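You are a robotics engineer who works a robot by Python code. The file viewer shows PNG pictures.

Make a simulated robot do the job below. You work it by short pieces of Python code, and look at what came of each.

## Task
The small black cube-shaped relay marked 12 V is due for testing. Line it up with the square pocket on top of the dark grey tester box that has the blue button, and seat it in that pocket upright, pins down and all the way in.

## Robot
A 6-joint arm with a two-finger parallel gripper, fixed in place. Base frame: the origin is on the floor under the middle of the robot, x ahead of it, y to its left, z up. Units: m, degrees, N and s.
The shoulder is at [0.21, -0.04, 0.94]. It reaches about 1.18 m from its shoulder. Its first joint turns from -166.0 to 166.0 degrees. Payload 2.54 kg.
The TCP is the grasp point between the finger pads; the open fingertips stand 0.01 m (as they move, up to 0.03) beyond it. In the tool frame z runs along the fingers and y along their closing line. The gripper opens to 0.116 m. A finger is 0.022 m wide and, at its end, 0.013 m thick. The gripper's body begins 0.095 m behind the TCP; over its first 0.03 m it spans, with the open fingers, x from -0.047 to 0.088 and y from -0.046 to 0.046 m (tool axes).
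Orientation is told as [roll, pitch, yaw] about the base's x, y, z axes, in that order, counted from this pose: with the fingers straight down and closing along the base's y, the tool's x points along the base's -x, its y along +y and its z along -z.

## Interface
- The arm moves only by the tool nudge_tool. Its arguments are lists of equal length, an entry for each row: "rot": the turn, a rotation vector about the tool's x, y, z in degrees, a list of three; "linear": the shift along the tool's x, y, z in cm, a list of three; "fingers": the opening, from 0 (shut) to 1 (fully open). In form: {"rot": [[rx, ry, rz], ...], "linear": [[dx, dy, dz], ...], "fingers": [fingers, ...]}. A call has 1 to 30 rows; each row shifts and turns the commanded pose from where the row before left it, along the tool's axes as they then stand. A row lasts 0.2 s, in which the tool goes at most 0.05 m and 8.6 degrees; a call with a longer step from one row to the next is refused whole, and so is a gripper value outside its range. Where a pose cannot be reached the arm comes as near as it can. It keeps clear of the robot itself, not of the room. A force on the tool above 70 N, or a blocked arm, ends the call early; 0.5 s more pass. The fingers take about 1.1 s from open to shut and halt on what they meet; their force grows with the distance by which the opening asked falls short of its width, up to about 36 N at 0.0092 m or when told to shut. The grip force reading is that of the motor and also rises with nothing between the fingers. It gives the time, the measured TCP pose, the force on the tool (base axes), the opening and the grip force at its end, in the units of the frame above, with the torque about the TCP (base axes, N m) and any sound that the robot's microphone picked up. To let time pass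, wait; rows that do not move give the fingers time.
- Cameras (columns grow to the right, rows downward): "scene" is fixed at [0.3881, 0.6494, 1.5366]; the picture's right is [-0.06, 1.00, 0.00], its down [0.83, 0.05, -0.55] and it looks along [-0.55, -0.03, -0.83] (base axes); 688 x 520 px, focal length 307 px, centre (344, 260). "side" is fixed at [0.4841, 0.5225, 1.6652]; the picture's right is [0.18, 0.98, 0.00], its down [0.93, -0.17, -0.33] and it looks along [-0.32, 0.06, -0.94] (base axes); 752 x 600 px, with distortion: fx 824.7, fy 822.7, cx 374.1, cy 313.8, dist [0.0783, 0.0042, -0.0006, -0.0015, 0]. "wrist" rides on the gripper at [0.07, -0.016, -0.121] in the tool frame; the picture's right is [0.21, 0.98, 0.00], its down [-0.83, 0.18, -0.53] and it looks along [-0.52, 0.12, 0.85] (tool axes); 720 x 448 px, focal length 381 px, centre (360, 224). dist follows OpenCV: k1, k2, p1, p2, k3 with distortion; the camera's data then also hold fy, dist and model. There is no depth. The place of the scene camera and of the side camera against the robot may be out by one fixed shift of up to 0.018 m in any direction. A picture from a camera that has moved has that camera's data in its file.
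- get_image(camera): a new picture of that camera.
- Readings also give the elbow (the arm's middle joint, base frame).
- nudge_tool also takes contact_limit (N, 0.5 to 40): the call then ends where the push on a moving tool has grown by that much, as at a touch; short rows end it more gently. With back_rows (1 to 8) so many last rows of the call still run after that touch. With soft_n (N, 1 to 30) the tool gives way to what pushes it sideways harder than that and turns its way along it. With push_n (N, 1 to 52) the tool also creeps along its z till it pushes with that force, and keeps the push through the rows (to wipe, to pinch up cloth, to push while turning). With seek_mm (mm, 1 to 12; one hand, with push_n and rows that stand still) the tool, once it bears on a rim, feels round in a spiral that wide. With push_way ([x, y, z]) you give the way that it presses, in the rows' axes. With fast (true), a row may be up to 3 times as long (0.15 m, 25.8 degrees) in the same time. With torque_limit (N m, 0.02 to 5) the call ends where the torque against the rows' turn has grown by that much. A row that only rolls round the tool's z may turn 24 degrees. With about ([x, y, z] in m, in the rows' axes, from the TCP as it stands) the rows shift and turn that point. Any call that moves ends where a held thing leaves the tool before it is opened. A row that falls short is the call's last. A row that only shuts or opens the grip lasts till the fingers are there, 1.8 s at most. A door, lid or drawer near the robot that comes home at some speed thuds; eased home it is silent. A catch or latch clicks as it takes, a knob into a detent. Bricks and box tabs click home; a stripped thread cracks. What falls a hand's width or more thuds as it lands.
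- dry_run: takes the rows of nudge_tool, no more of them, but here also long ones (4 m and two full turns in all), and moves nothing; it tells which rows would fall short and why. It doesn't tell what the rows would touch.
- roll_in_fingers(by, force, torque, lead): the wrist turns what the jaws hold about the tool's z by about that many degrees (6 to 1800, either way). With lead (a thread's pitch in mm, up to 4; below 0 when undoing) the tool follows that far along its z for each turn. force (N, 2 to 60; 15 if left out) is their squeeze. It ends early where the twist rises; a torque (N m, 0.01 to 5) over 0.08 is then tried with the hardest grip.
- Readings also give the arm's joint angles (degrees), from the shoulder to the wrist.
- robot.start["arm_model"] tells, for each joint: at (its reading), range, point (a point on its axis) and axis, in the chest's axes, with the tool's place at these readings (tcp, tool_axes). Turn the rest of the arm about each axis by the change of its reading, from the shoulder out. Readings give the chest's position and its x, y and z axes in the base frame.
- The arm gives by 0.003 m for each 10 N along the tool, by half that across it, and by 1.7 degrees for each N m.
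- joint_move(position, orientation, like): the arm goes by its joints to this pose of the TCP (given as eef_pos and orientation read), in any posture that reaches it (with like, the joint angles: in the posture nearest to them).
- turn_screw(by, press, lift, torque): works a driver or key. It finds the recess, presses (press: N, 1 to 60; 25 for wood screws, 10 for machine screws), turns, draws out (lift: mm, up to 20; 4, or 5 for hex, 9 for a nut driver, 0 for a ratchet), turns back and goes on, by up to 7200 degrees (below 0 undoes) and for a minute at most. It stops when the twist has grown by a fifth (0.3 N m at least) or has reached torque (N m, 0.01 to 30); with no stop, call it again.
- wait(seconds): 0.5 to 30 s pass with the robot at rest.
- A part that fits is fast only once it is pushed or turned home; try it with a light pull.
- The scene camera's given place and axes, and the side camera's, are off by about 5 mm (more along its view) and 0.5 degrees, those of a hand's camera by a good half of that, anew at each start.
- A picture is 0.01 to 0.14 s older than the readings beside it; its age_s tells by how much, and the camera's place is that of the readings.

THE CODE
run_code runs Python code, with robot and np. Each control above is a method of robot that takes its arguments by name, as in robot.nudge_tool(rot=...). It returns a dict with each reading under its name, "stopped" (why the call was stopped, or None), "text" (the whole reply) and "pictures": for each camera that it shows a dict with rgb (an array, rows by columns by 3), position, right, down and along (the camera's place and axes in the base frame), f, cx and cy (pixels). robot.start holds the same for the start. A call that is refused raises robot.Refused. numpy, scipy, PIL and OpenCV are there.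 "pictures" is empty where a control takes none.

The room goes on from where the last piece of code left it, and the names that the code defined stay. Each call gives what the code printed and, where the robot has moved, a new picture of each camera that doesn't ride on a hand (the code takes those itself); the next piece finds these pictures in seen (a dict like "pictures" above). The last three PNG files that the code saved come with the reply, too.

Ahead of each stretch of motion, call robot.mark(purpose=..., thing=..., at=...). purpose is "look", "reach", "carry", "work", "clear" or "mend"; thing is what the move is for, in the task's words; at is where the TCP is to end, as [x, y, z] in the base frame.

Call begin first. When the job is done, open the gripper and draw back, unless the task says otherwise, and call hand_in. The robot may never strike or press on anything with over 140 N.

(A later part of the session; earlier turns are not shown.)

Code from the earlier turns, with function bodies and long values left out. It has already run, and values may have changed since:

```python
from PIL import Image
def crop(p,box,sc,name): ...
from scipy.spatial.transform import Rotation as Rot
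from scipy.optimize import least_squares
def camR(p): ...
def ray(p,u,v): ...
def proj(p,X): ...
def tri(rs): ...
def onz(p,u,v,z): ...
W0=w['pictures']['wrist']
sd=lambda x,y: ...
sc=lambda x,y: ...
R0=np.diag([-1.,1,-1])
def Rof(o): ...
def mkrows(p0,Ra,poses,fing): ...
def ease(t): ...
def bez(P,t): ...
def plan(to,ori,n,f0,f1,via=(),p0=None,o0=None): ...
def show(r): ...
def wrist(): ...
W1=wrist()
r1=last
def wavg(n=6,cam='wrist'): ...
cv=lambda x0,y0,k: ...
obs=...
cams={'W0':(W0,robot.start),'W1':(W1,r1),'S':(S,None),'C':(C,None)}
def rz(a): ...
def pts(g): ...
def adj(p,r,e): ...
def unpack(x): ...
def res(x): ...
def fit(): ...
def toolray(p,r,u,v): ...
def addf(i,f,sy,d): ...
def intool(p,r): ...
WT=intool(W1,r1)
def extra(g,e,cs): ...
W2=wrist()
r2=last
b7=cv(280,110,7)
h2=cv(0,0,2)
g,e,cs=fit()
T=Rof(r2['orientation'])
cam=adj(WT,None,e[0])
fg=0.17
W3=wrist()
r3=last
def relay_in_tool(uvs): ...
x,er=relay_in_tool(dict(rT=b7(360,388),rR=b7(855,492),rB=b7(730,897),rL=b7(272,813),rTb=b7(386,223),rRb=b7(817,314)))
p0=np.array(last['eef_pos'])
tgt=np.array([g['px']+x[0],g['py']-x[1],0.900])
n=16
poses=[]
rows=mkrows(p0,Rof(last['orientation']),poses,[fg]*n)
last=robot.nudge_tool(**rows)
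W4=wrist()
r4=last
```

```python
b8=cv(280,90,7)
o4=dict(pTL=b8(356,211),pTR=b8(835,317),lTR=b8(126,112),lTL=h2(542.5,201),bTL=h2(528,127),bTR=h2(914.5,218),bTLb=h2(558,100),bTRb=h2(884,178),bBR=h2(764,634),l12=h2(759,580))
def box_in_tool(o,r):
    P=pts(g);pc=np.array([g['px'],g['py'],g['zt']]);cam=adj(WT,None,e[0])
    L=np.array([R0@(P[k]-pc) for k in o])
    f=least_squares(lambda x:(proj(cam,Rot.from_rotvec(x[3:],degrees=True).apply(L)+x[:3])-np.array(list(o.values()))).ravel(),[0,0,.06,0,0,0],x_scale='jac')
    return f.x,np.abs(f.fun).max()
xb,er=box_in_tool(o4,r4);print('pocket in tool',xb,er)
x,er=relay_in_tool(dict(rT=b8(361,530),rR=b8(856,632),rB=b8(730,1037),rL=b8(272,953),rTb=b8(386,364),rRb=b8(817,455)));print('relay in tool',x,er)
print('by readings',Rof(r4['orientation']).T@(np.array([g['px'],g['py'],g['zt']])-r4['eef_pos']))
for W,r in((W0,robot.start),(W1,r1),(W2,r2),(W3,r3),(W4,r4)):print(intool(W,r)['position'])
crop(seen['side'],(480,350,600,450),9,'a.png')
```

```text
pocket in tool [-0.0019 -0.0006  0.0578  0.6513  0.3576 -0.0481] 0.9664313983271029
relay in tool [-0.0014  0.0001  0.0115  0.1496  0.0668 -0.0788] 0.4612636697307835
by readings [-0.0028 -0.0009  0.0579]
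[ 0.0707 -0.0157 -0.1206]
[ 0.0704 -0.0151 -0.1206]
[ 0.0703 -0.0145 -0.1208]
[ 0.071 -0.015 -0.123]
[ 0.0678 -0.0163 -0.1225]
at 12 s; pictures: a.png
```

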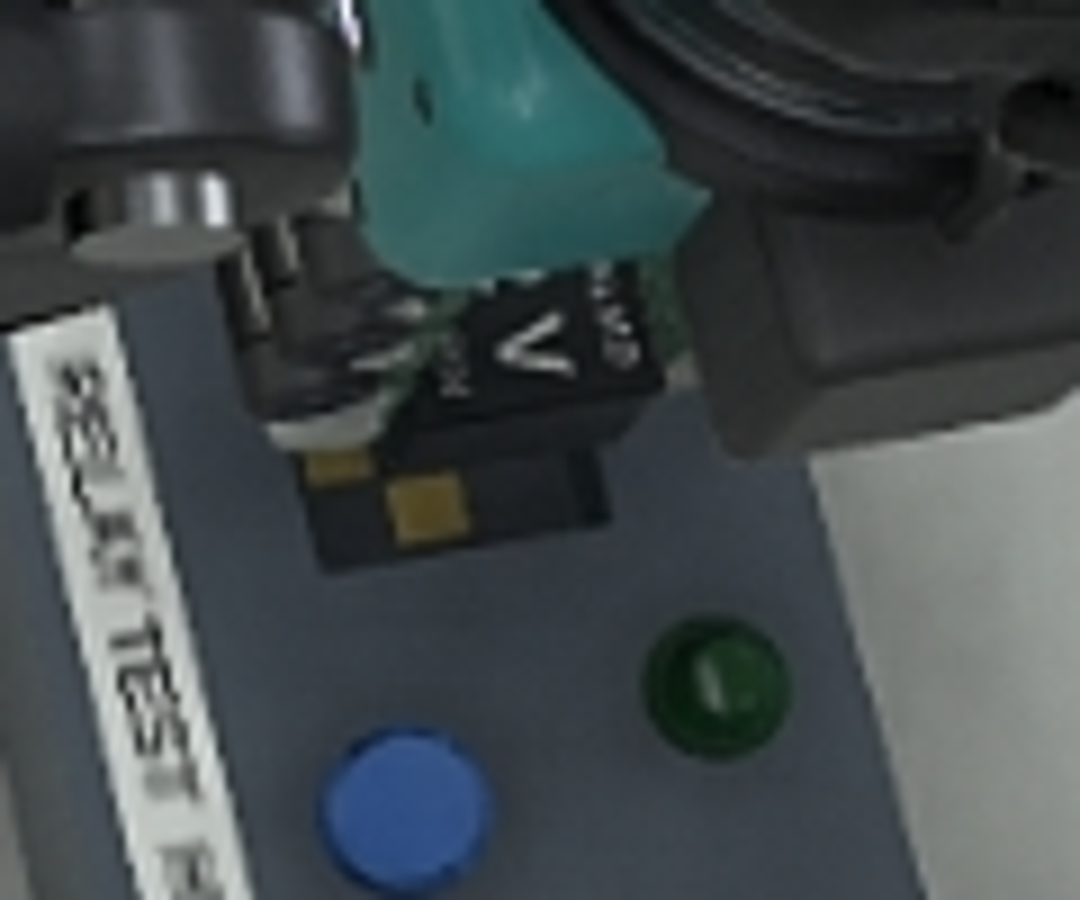

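```python
robot.mark(purpose='carry',thing='black 12 V relay',at=[0.3225,0.715,0.876])
dz=[0.5,0.5,0.5,0.4,0.3,0.2,0.15,0.1,0.1,0.1,0.1]
lin=[[0,0,z] for z in dz];lin[0][:2]=[-0.03,-0.035];lin[1][:2]=[-0.03,-0.035]
last=robot.nudge_tool(rot=[[0,0,0]]*len(dz),linear=lin,fingers=[fg]*len(dz),contact_limit=8);show(last);print(last['text'])
W5=wrist();r5=last
Image.fromarray(W5['rgb']).resize((1440,896),Image.BICUBIC).save('a.png')
crop(W5,(280,90,450,260),7,'b.png')
```

```text
{'stopped': "stopped in row 11: the force on the tool changed by as much as was asked; the commanded pose now lies on the row's line, as far along as the tool got", 'time': 14.5, 'eef_pos': [0.3237, 0.7136, 0.8752], 'orientation': [0.2, -0.1, 0.1], 'contact_force': [0.7, 0.1, 1.2], 'ft_torque': [0.02, -0.04, 0.02], 'opening': 0.028, 'gripper_force': 28.3, 'joint angles': [-81.5, 41.5, 0.0, 112.4, -0.1, 89.7, 81.5], 'elbow': [0.2535, 0.2536, 1.2714], "joints allow a turn about the tool's z of": [90.0, -250.0], 'stopped in row 11': "the force on the tool changed by as much as was asked; the commanded pose now lies on the row's line, as far along as the tool got"}
time: 14.5
eef_pos: [0.3237, 0.7136, 0.8752]
orientation: [0.2, -0.1, 0.1]
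contact_force: [0.7, 0.1, 1.2]
ft_torque: [0.02, -0.04, 0.02]
opening: 0.028
gripper_force: 28.3
joint angles: [-81.5, 41.5, 0.0, 112.4, -0.1, 89.7, 81.5]
elbow: [0.2535, 0.2536, 1.2714]
joints allow a turn about the tool's z of: [90.0, -250.0]
chest position: [0.2093, 0.0021, 0.939]
chest axes: [[1.0, 0.0, -0.0005], [0.0, 1.0, -0.0019], [0.0005, 0.0019, 1.0]]
stopped in row 11: the force on the tool changed by as much as was asked; the commanded pose now lies on the row's line, as far along as the tool got
at 14 s; pictures: scene, side, a.png, b.png
```

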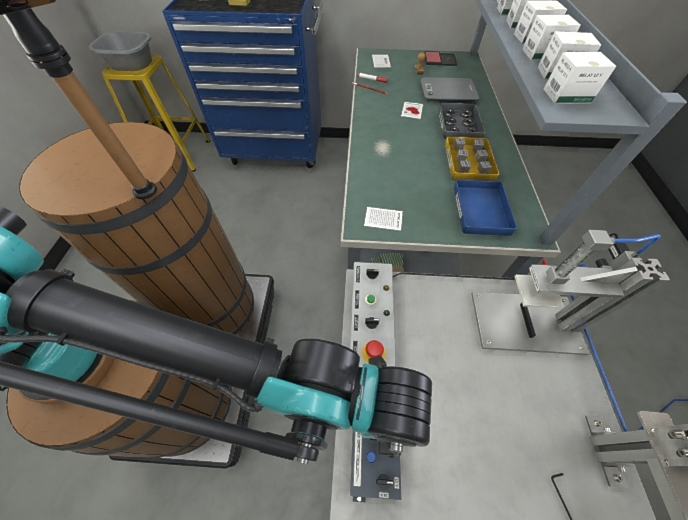

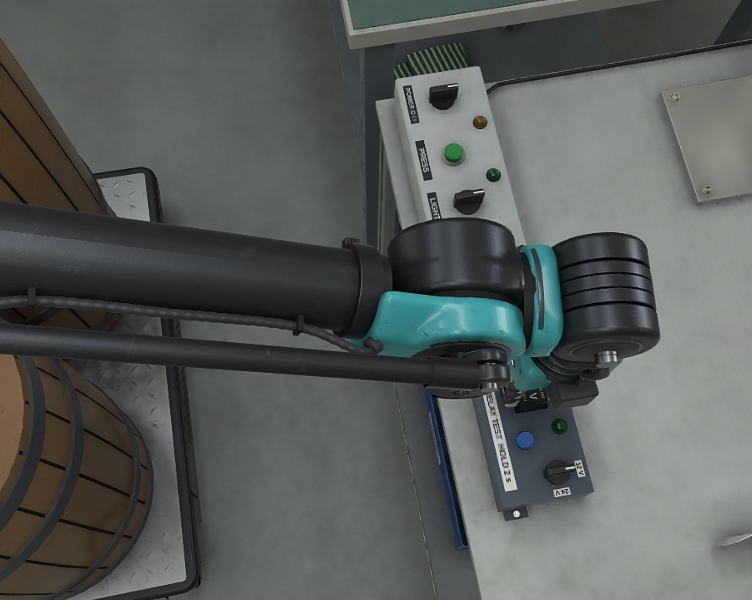

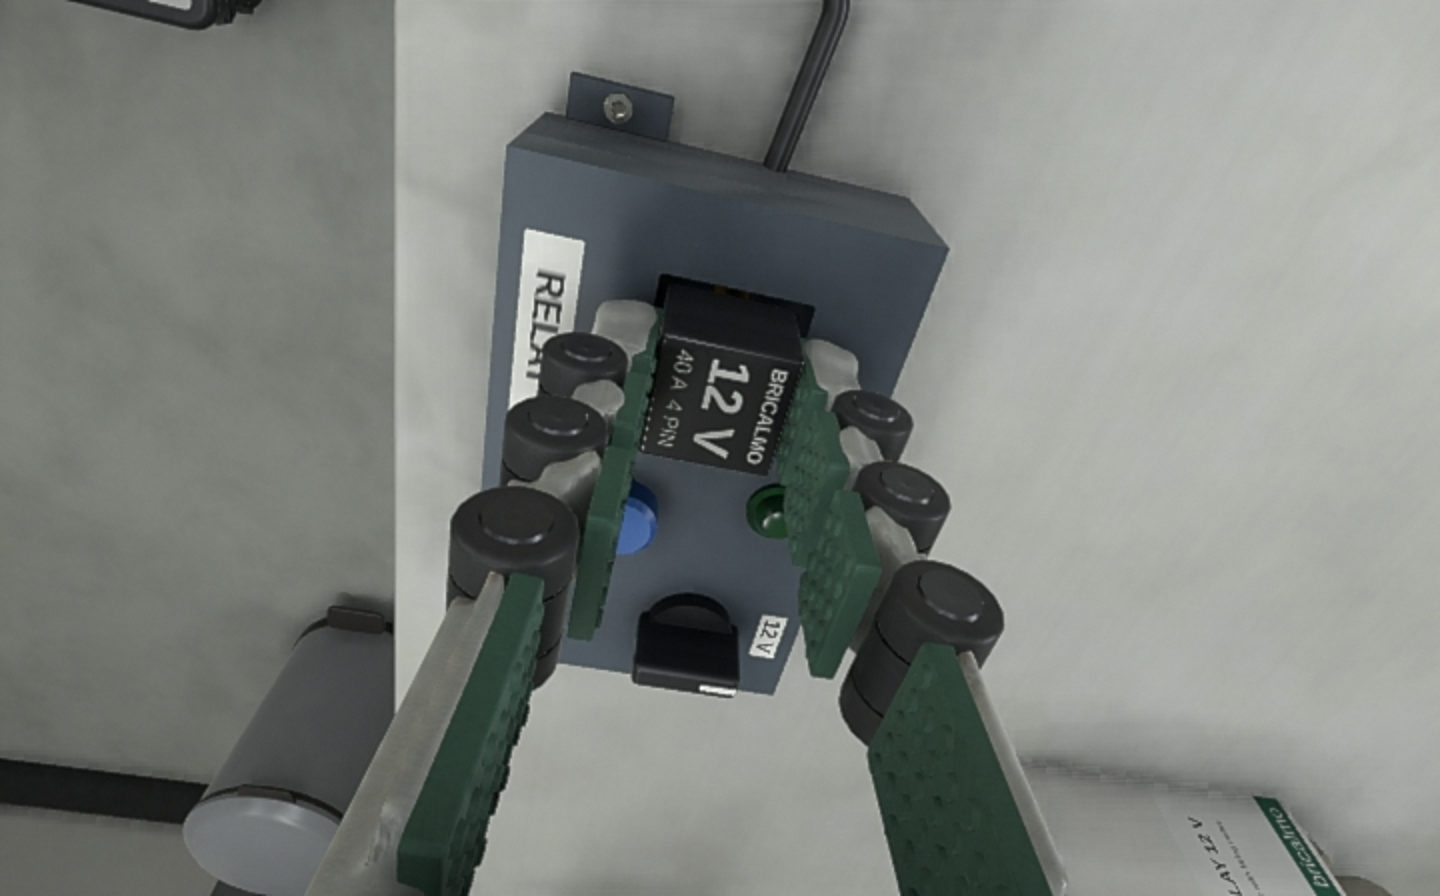

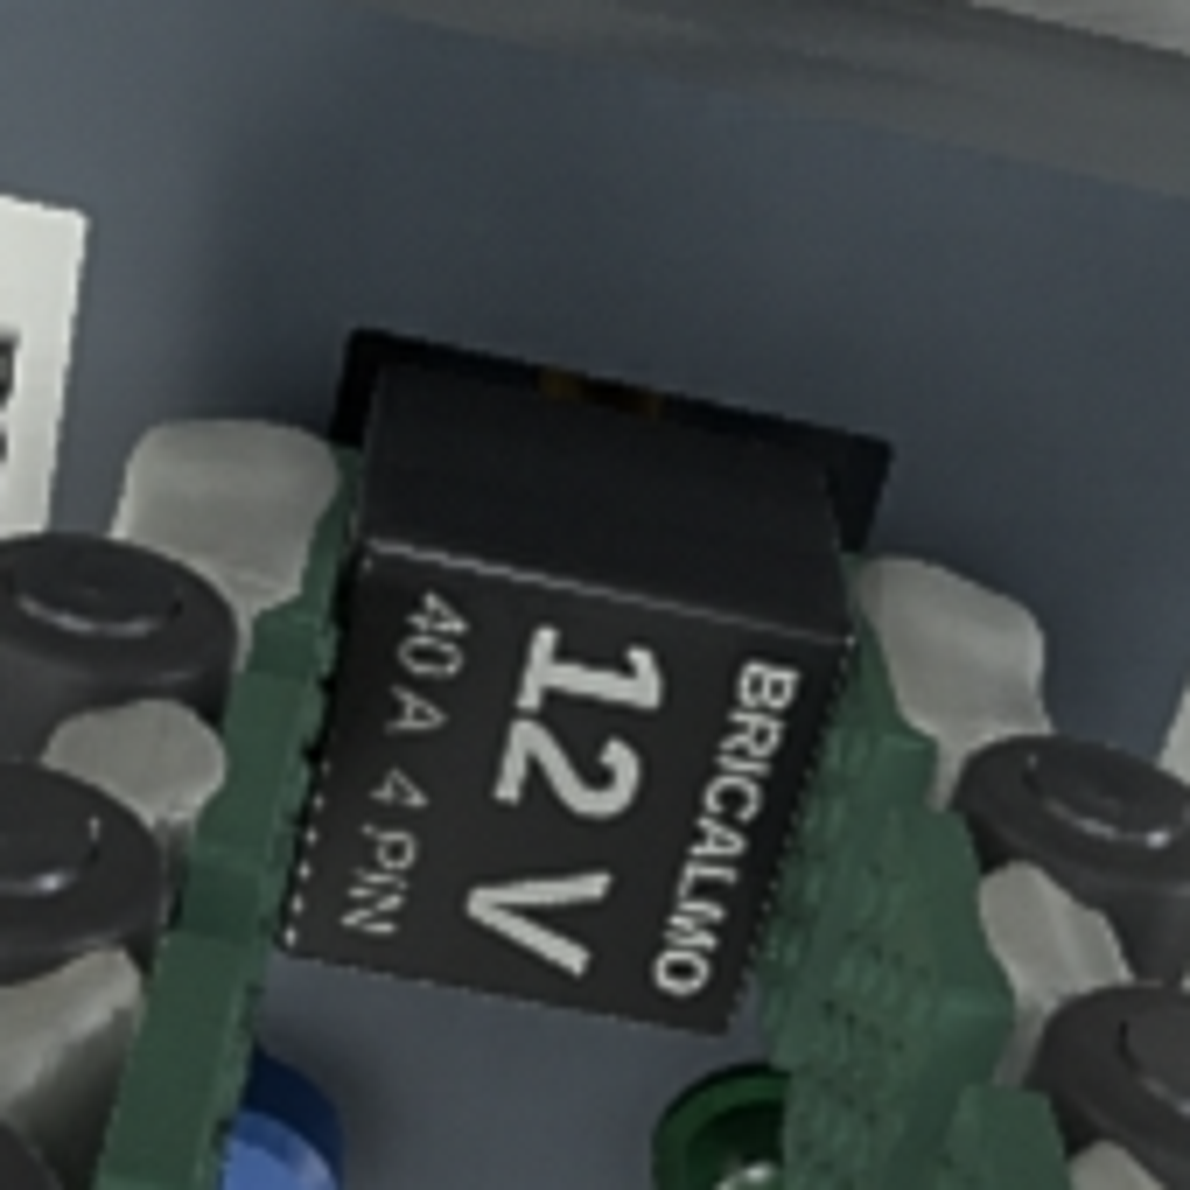

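```python
o5=dict(pTL=b8(351,327),pTR=b8(893,443),lTR=b8(89,212),lTL=h2(524.5,228.5),bTL=h2(506.5,146),bTR=h2(949.5,249),bTLb=h2(546,112),bTRb=h2(908,197),bBR=h2(773.5,695),l12=h2(768,637))
xb,er=box_in_tool(o5,r5);print('pocket in tool',xb,er)
print('relay top above rim',xb[2]-x[2],'expected when pins on floor',g['rzt']-g['zb']-g['pd'])
im=np.clip(255*(W5['rgb']/255.)**0.5,0,255).astype(np.uint8);crop(im,(315,125,420,190),11,'b.png')
crop(seen['side'],(480,350,600,450),9,'a.png')
```

```text
pocket in tool [-0.0009  0.0006  0.0327  0.3782  0.4206 -0.0937] 0.8417008103373149
relay top above rim 0.021197670614113984 expected when pins on floor 0.022206403652489805
at 14 s; pictures: b.png, a.png
```

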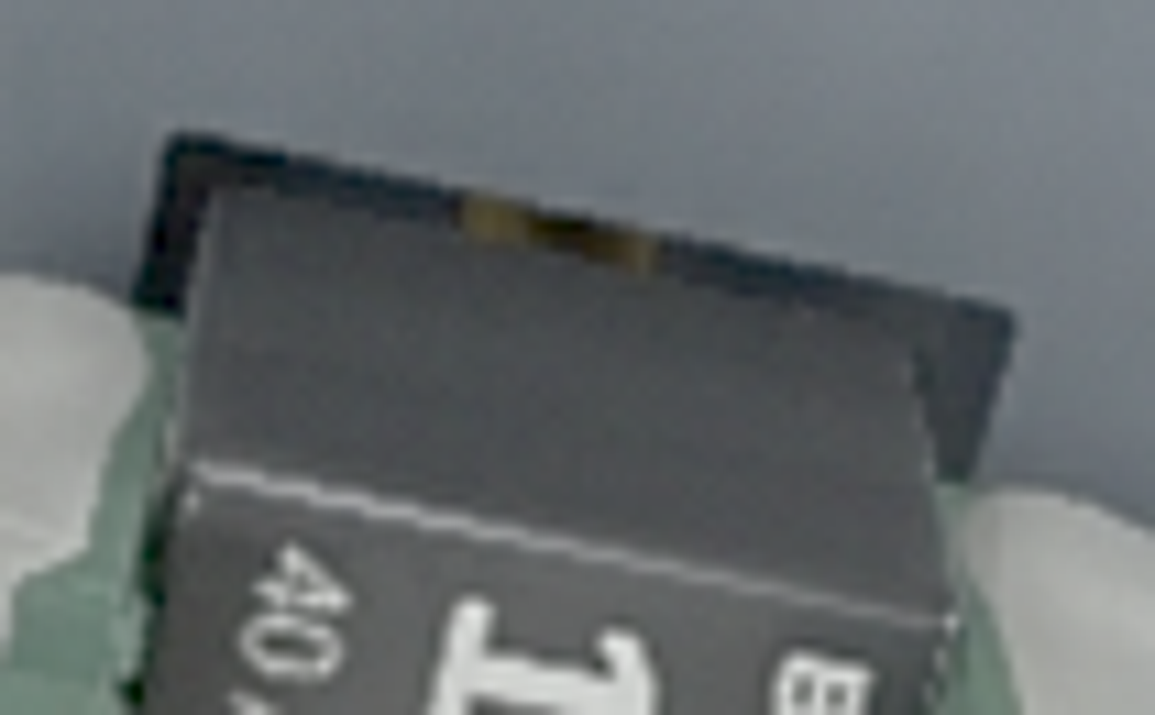

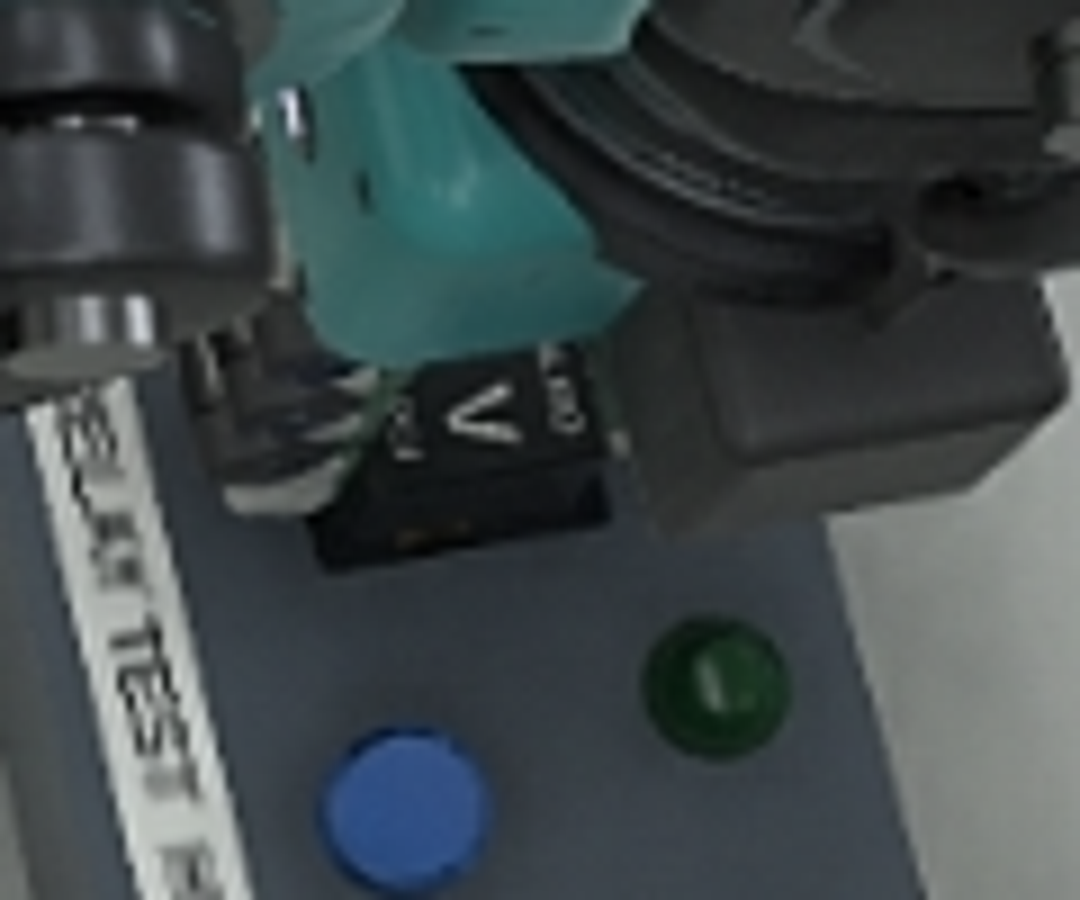

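```python
robot.mark(purpose='clear',thing='black 12 V relay',at=[0.3237,0.7136,0.995])
n=7;zs=np.diff([ease(i/n)*12 for i in range(n+1)])
last=robot.nudge_tool(rot=[[0,0,0]]*(n+1),linear=[[0,0,0]]+[[0,0,-float(z)] for z in zs],fingers=[0.42]+list(np.linspace(0.5,1,n)));show(last)
W6=wrist();r6=last
Image.fromarray(W6['rgb']).resize((1440,896),Image.BICUBIC).save('a.png')
crop(W6,(270,30,450,230),6,'b.png')
S6=robot.get_image(camera='side')['pictures']['side'];crop(S6,(455,340,615,530),6,'c.png')
```

```text
{'stopped': None, 'time': 17.1, 'eef_pos': [0.3224, 0.7145, 0.9952], 'orientation': [-0.1, 0.1, 0.0], 'contact_force': [0.0, 0.3, 0.8], 'ft_torque': [0.03, 0.0, 0.0], 'opening': 0.116, 'gripper_force': 0.0, 'joint angles': [-81.5, 37.2, 0.0, 97.5, 0.1, 90.0, 81.6], 'elbow': [0.2455, 0.224, 1.2946], "joints allow a turn about the tool's z of": [90.0, -250.0]}
at 17 s; pictures: scene, side, a.png, b.png, c.png
```

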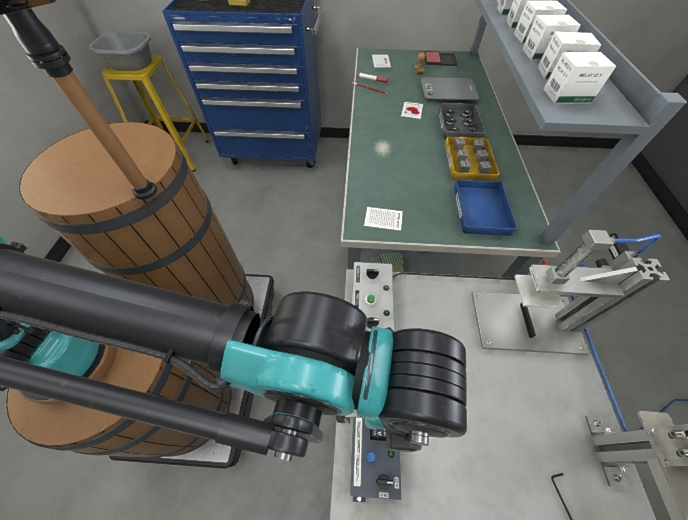

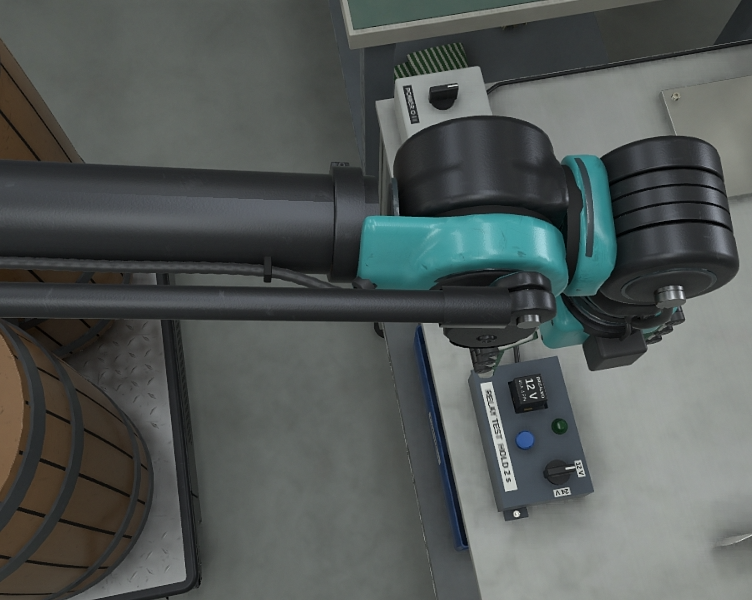

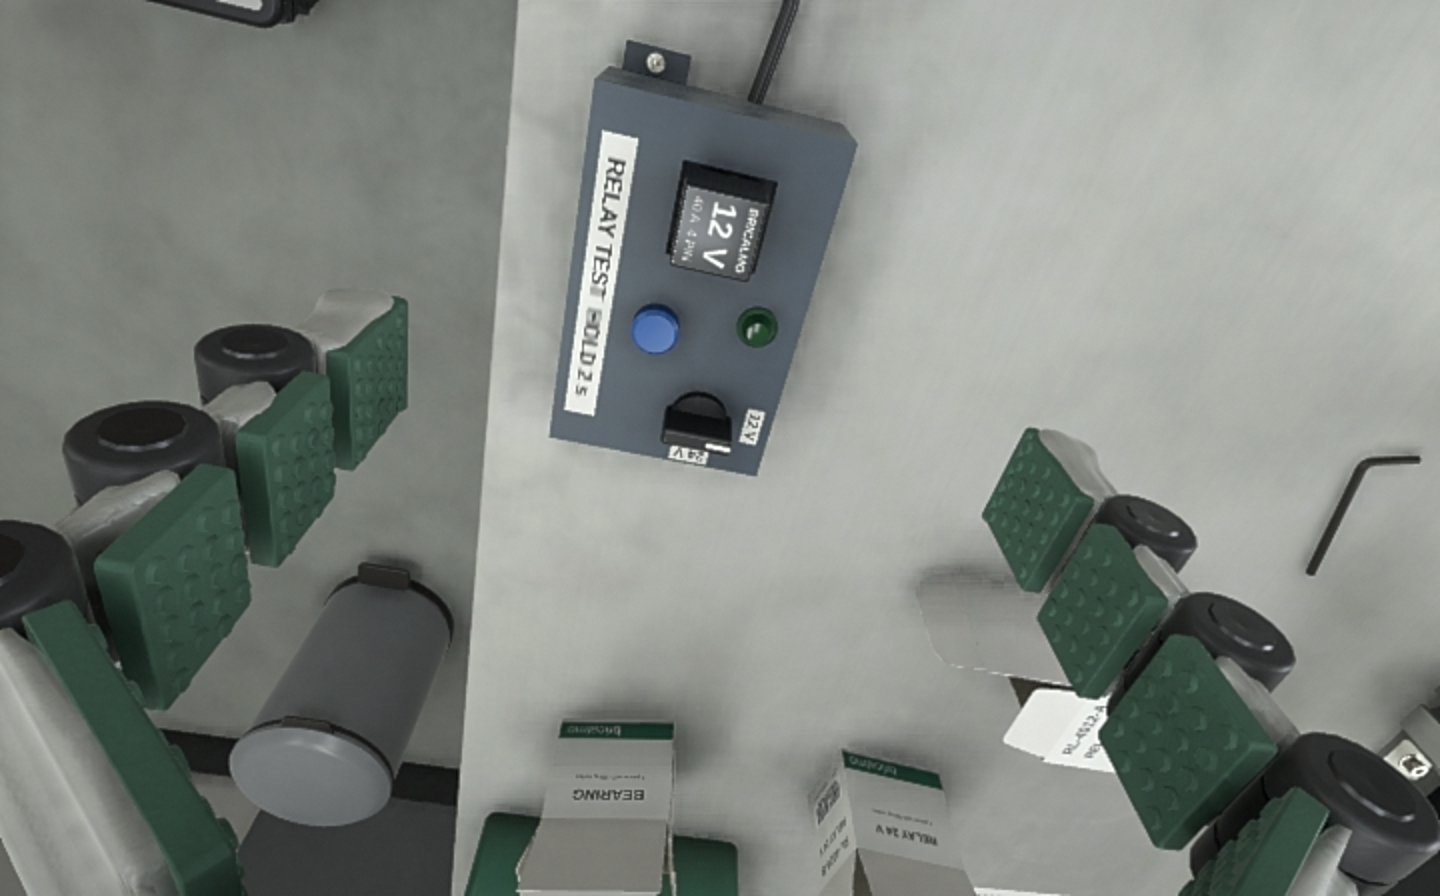

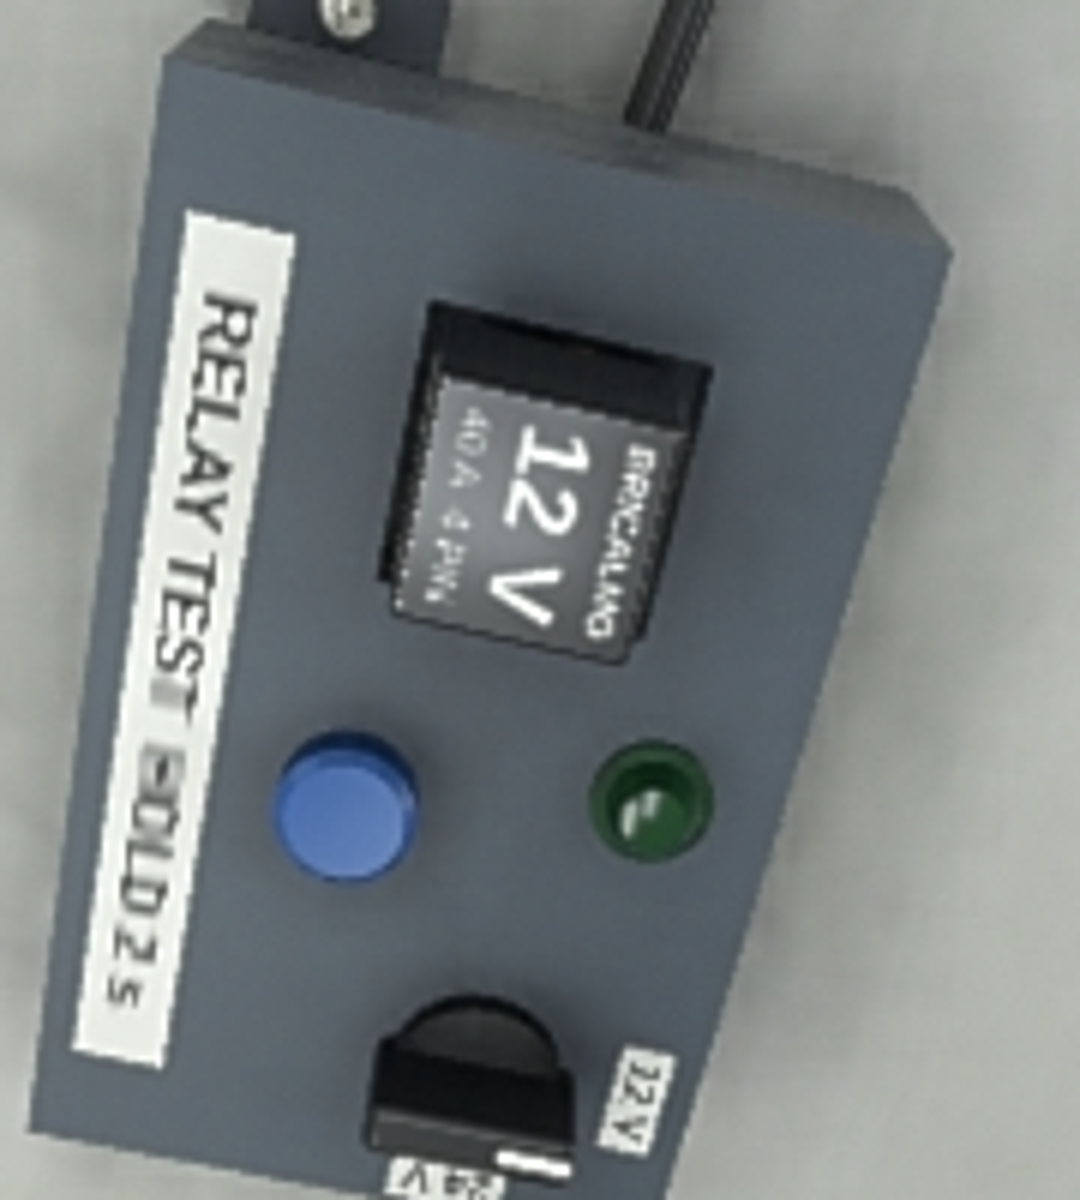

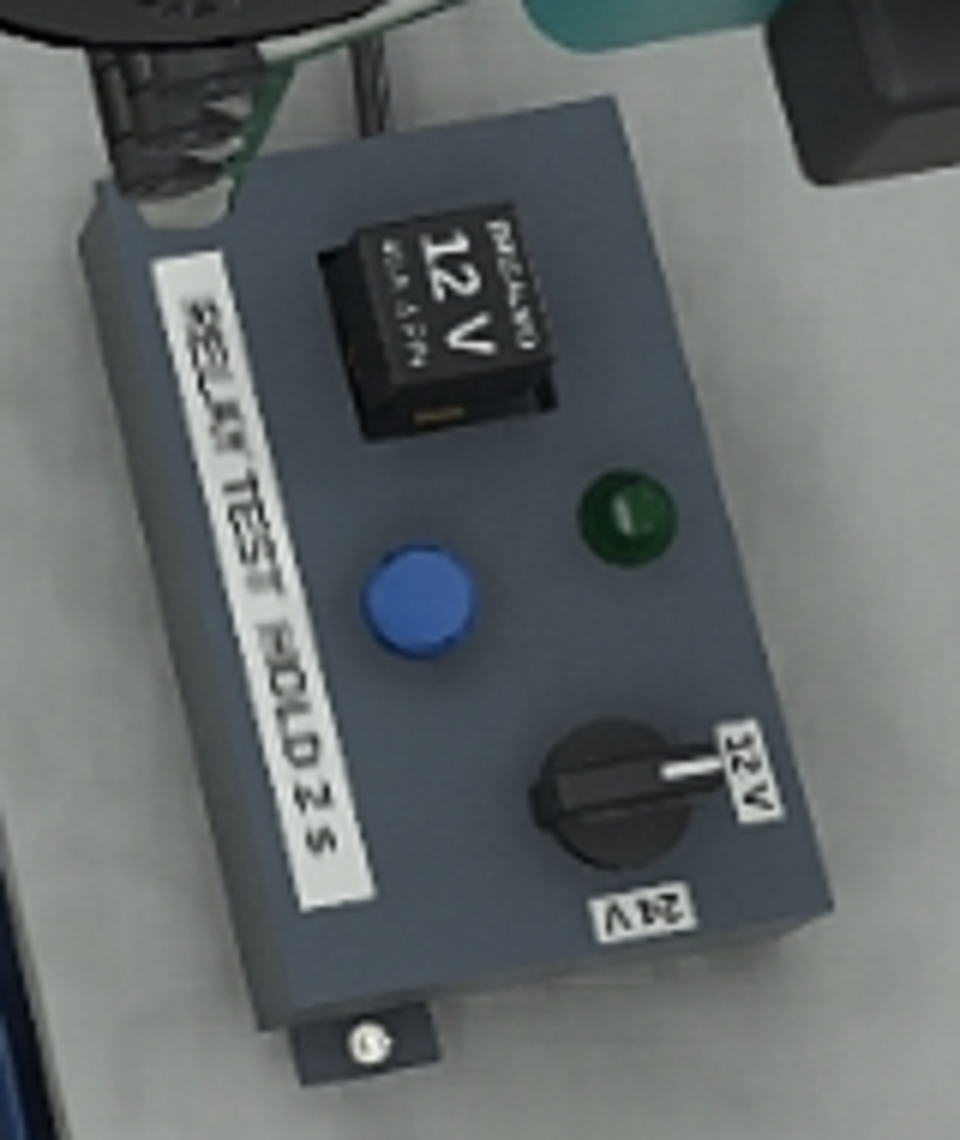

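Request:
hand_in()

```text
Handed in.
```

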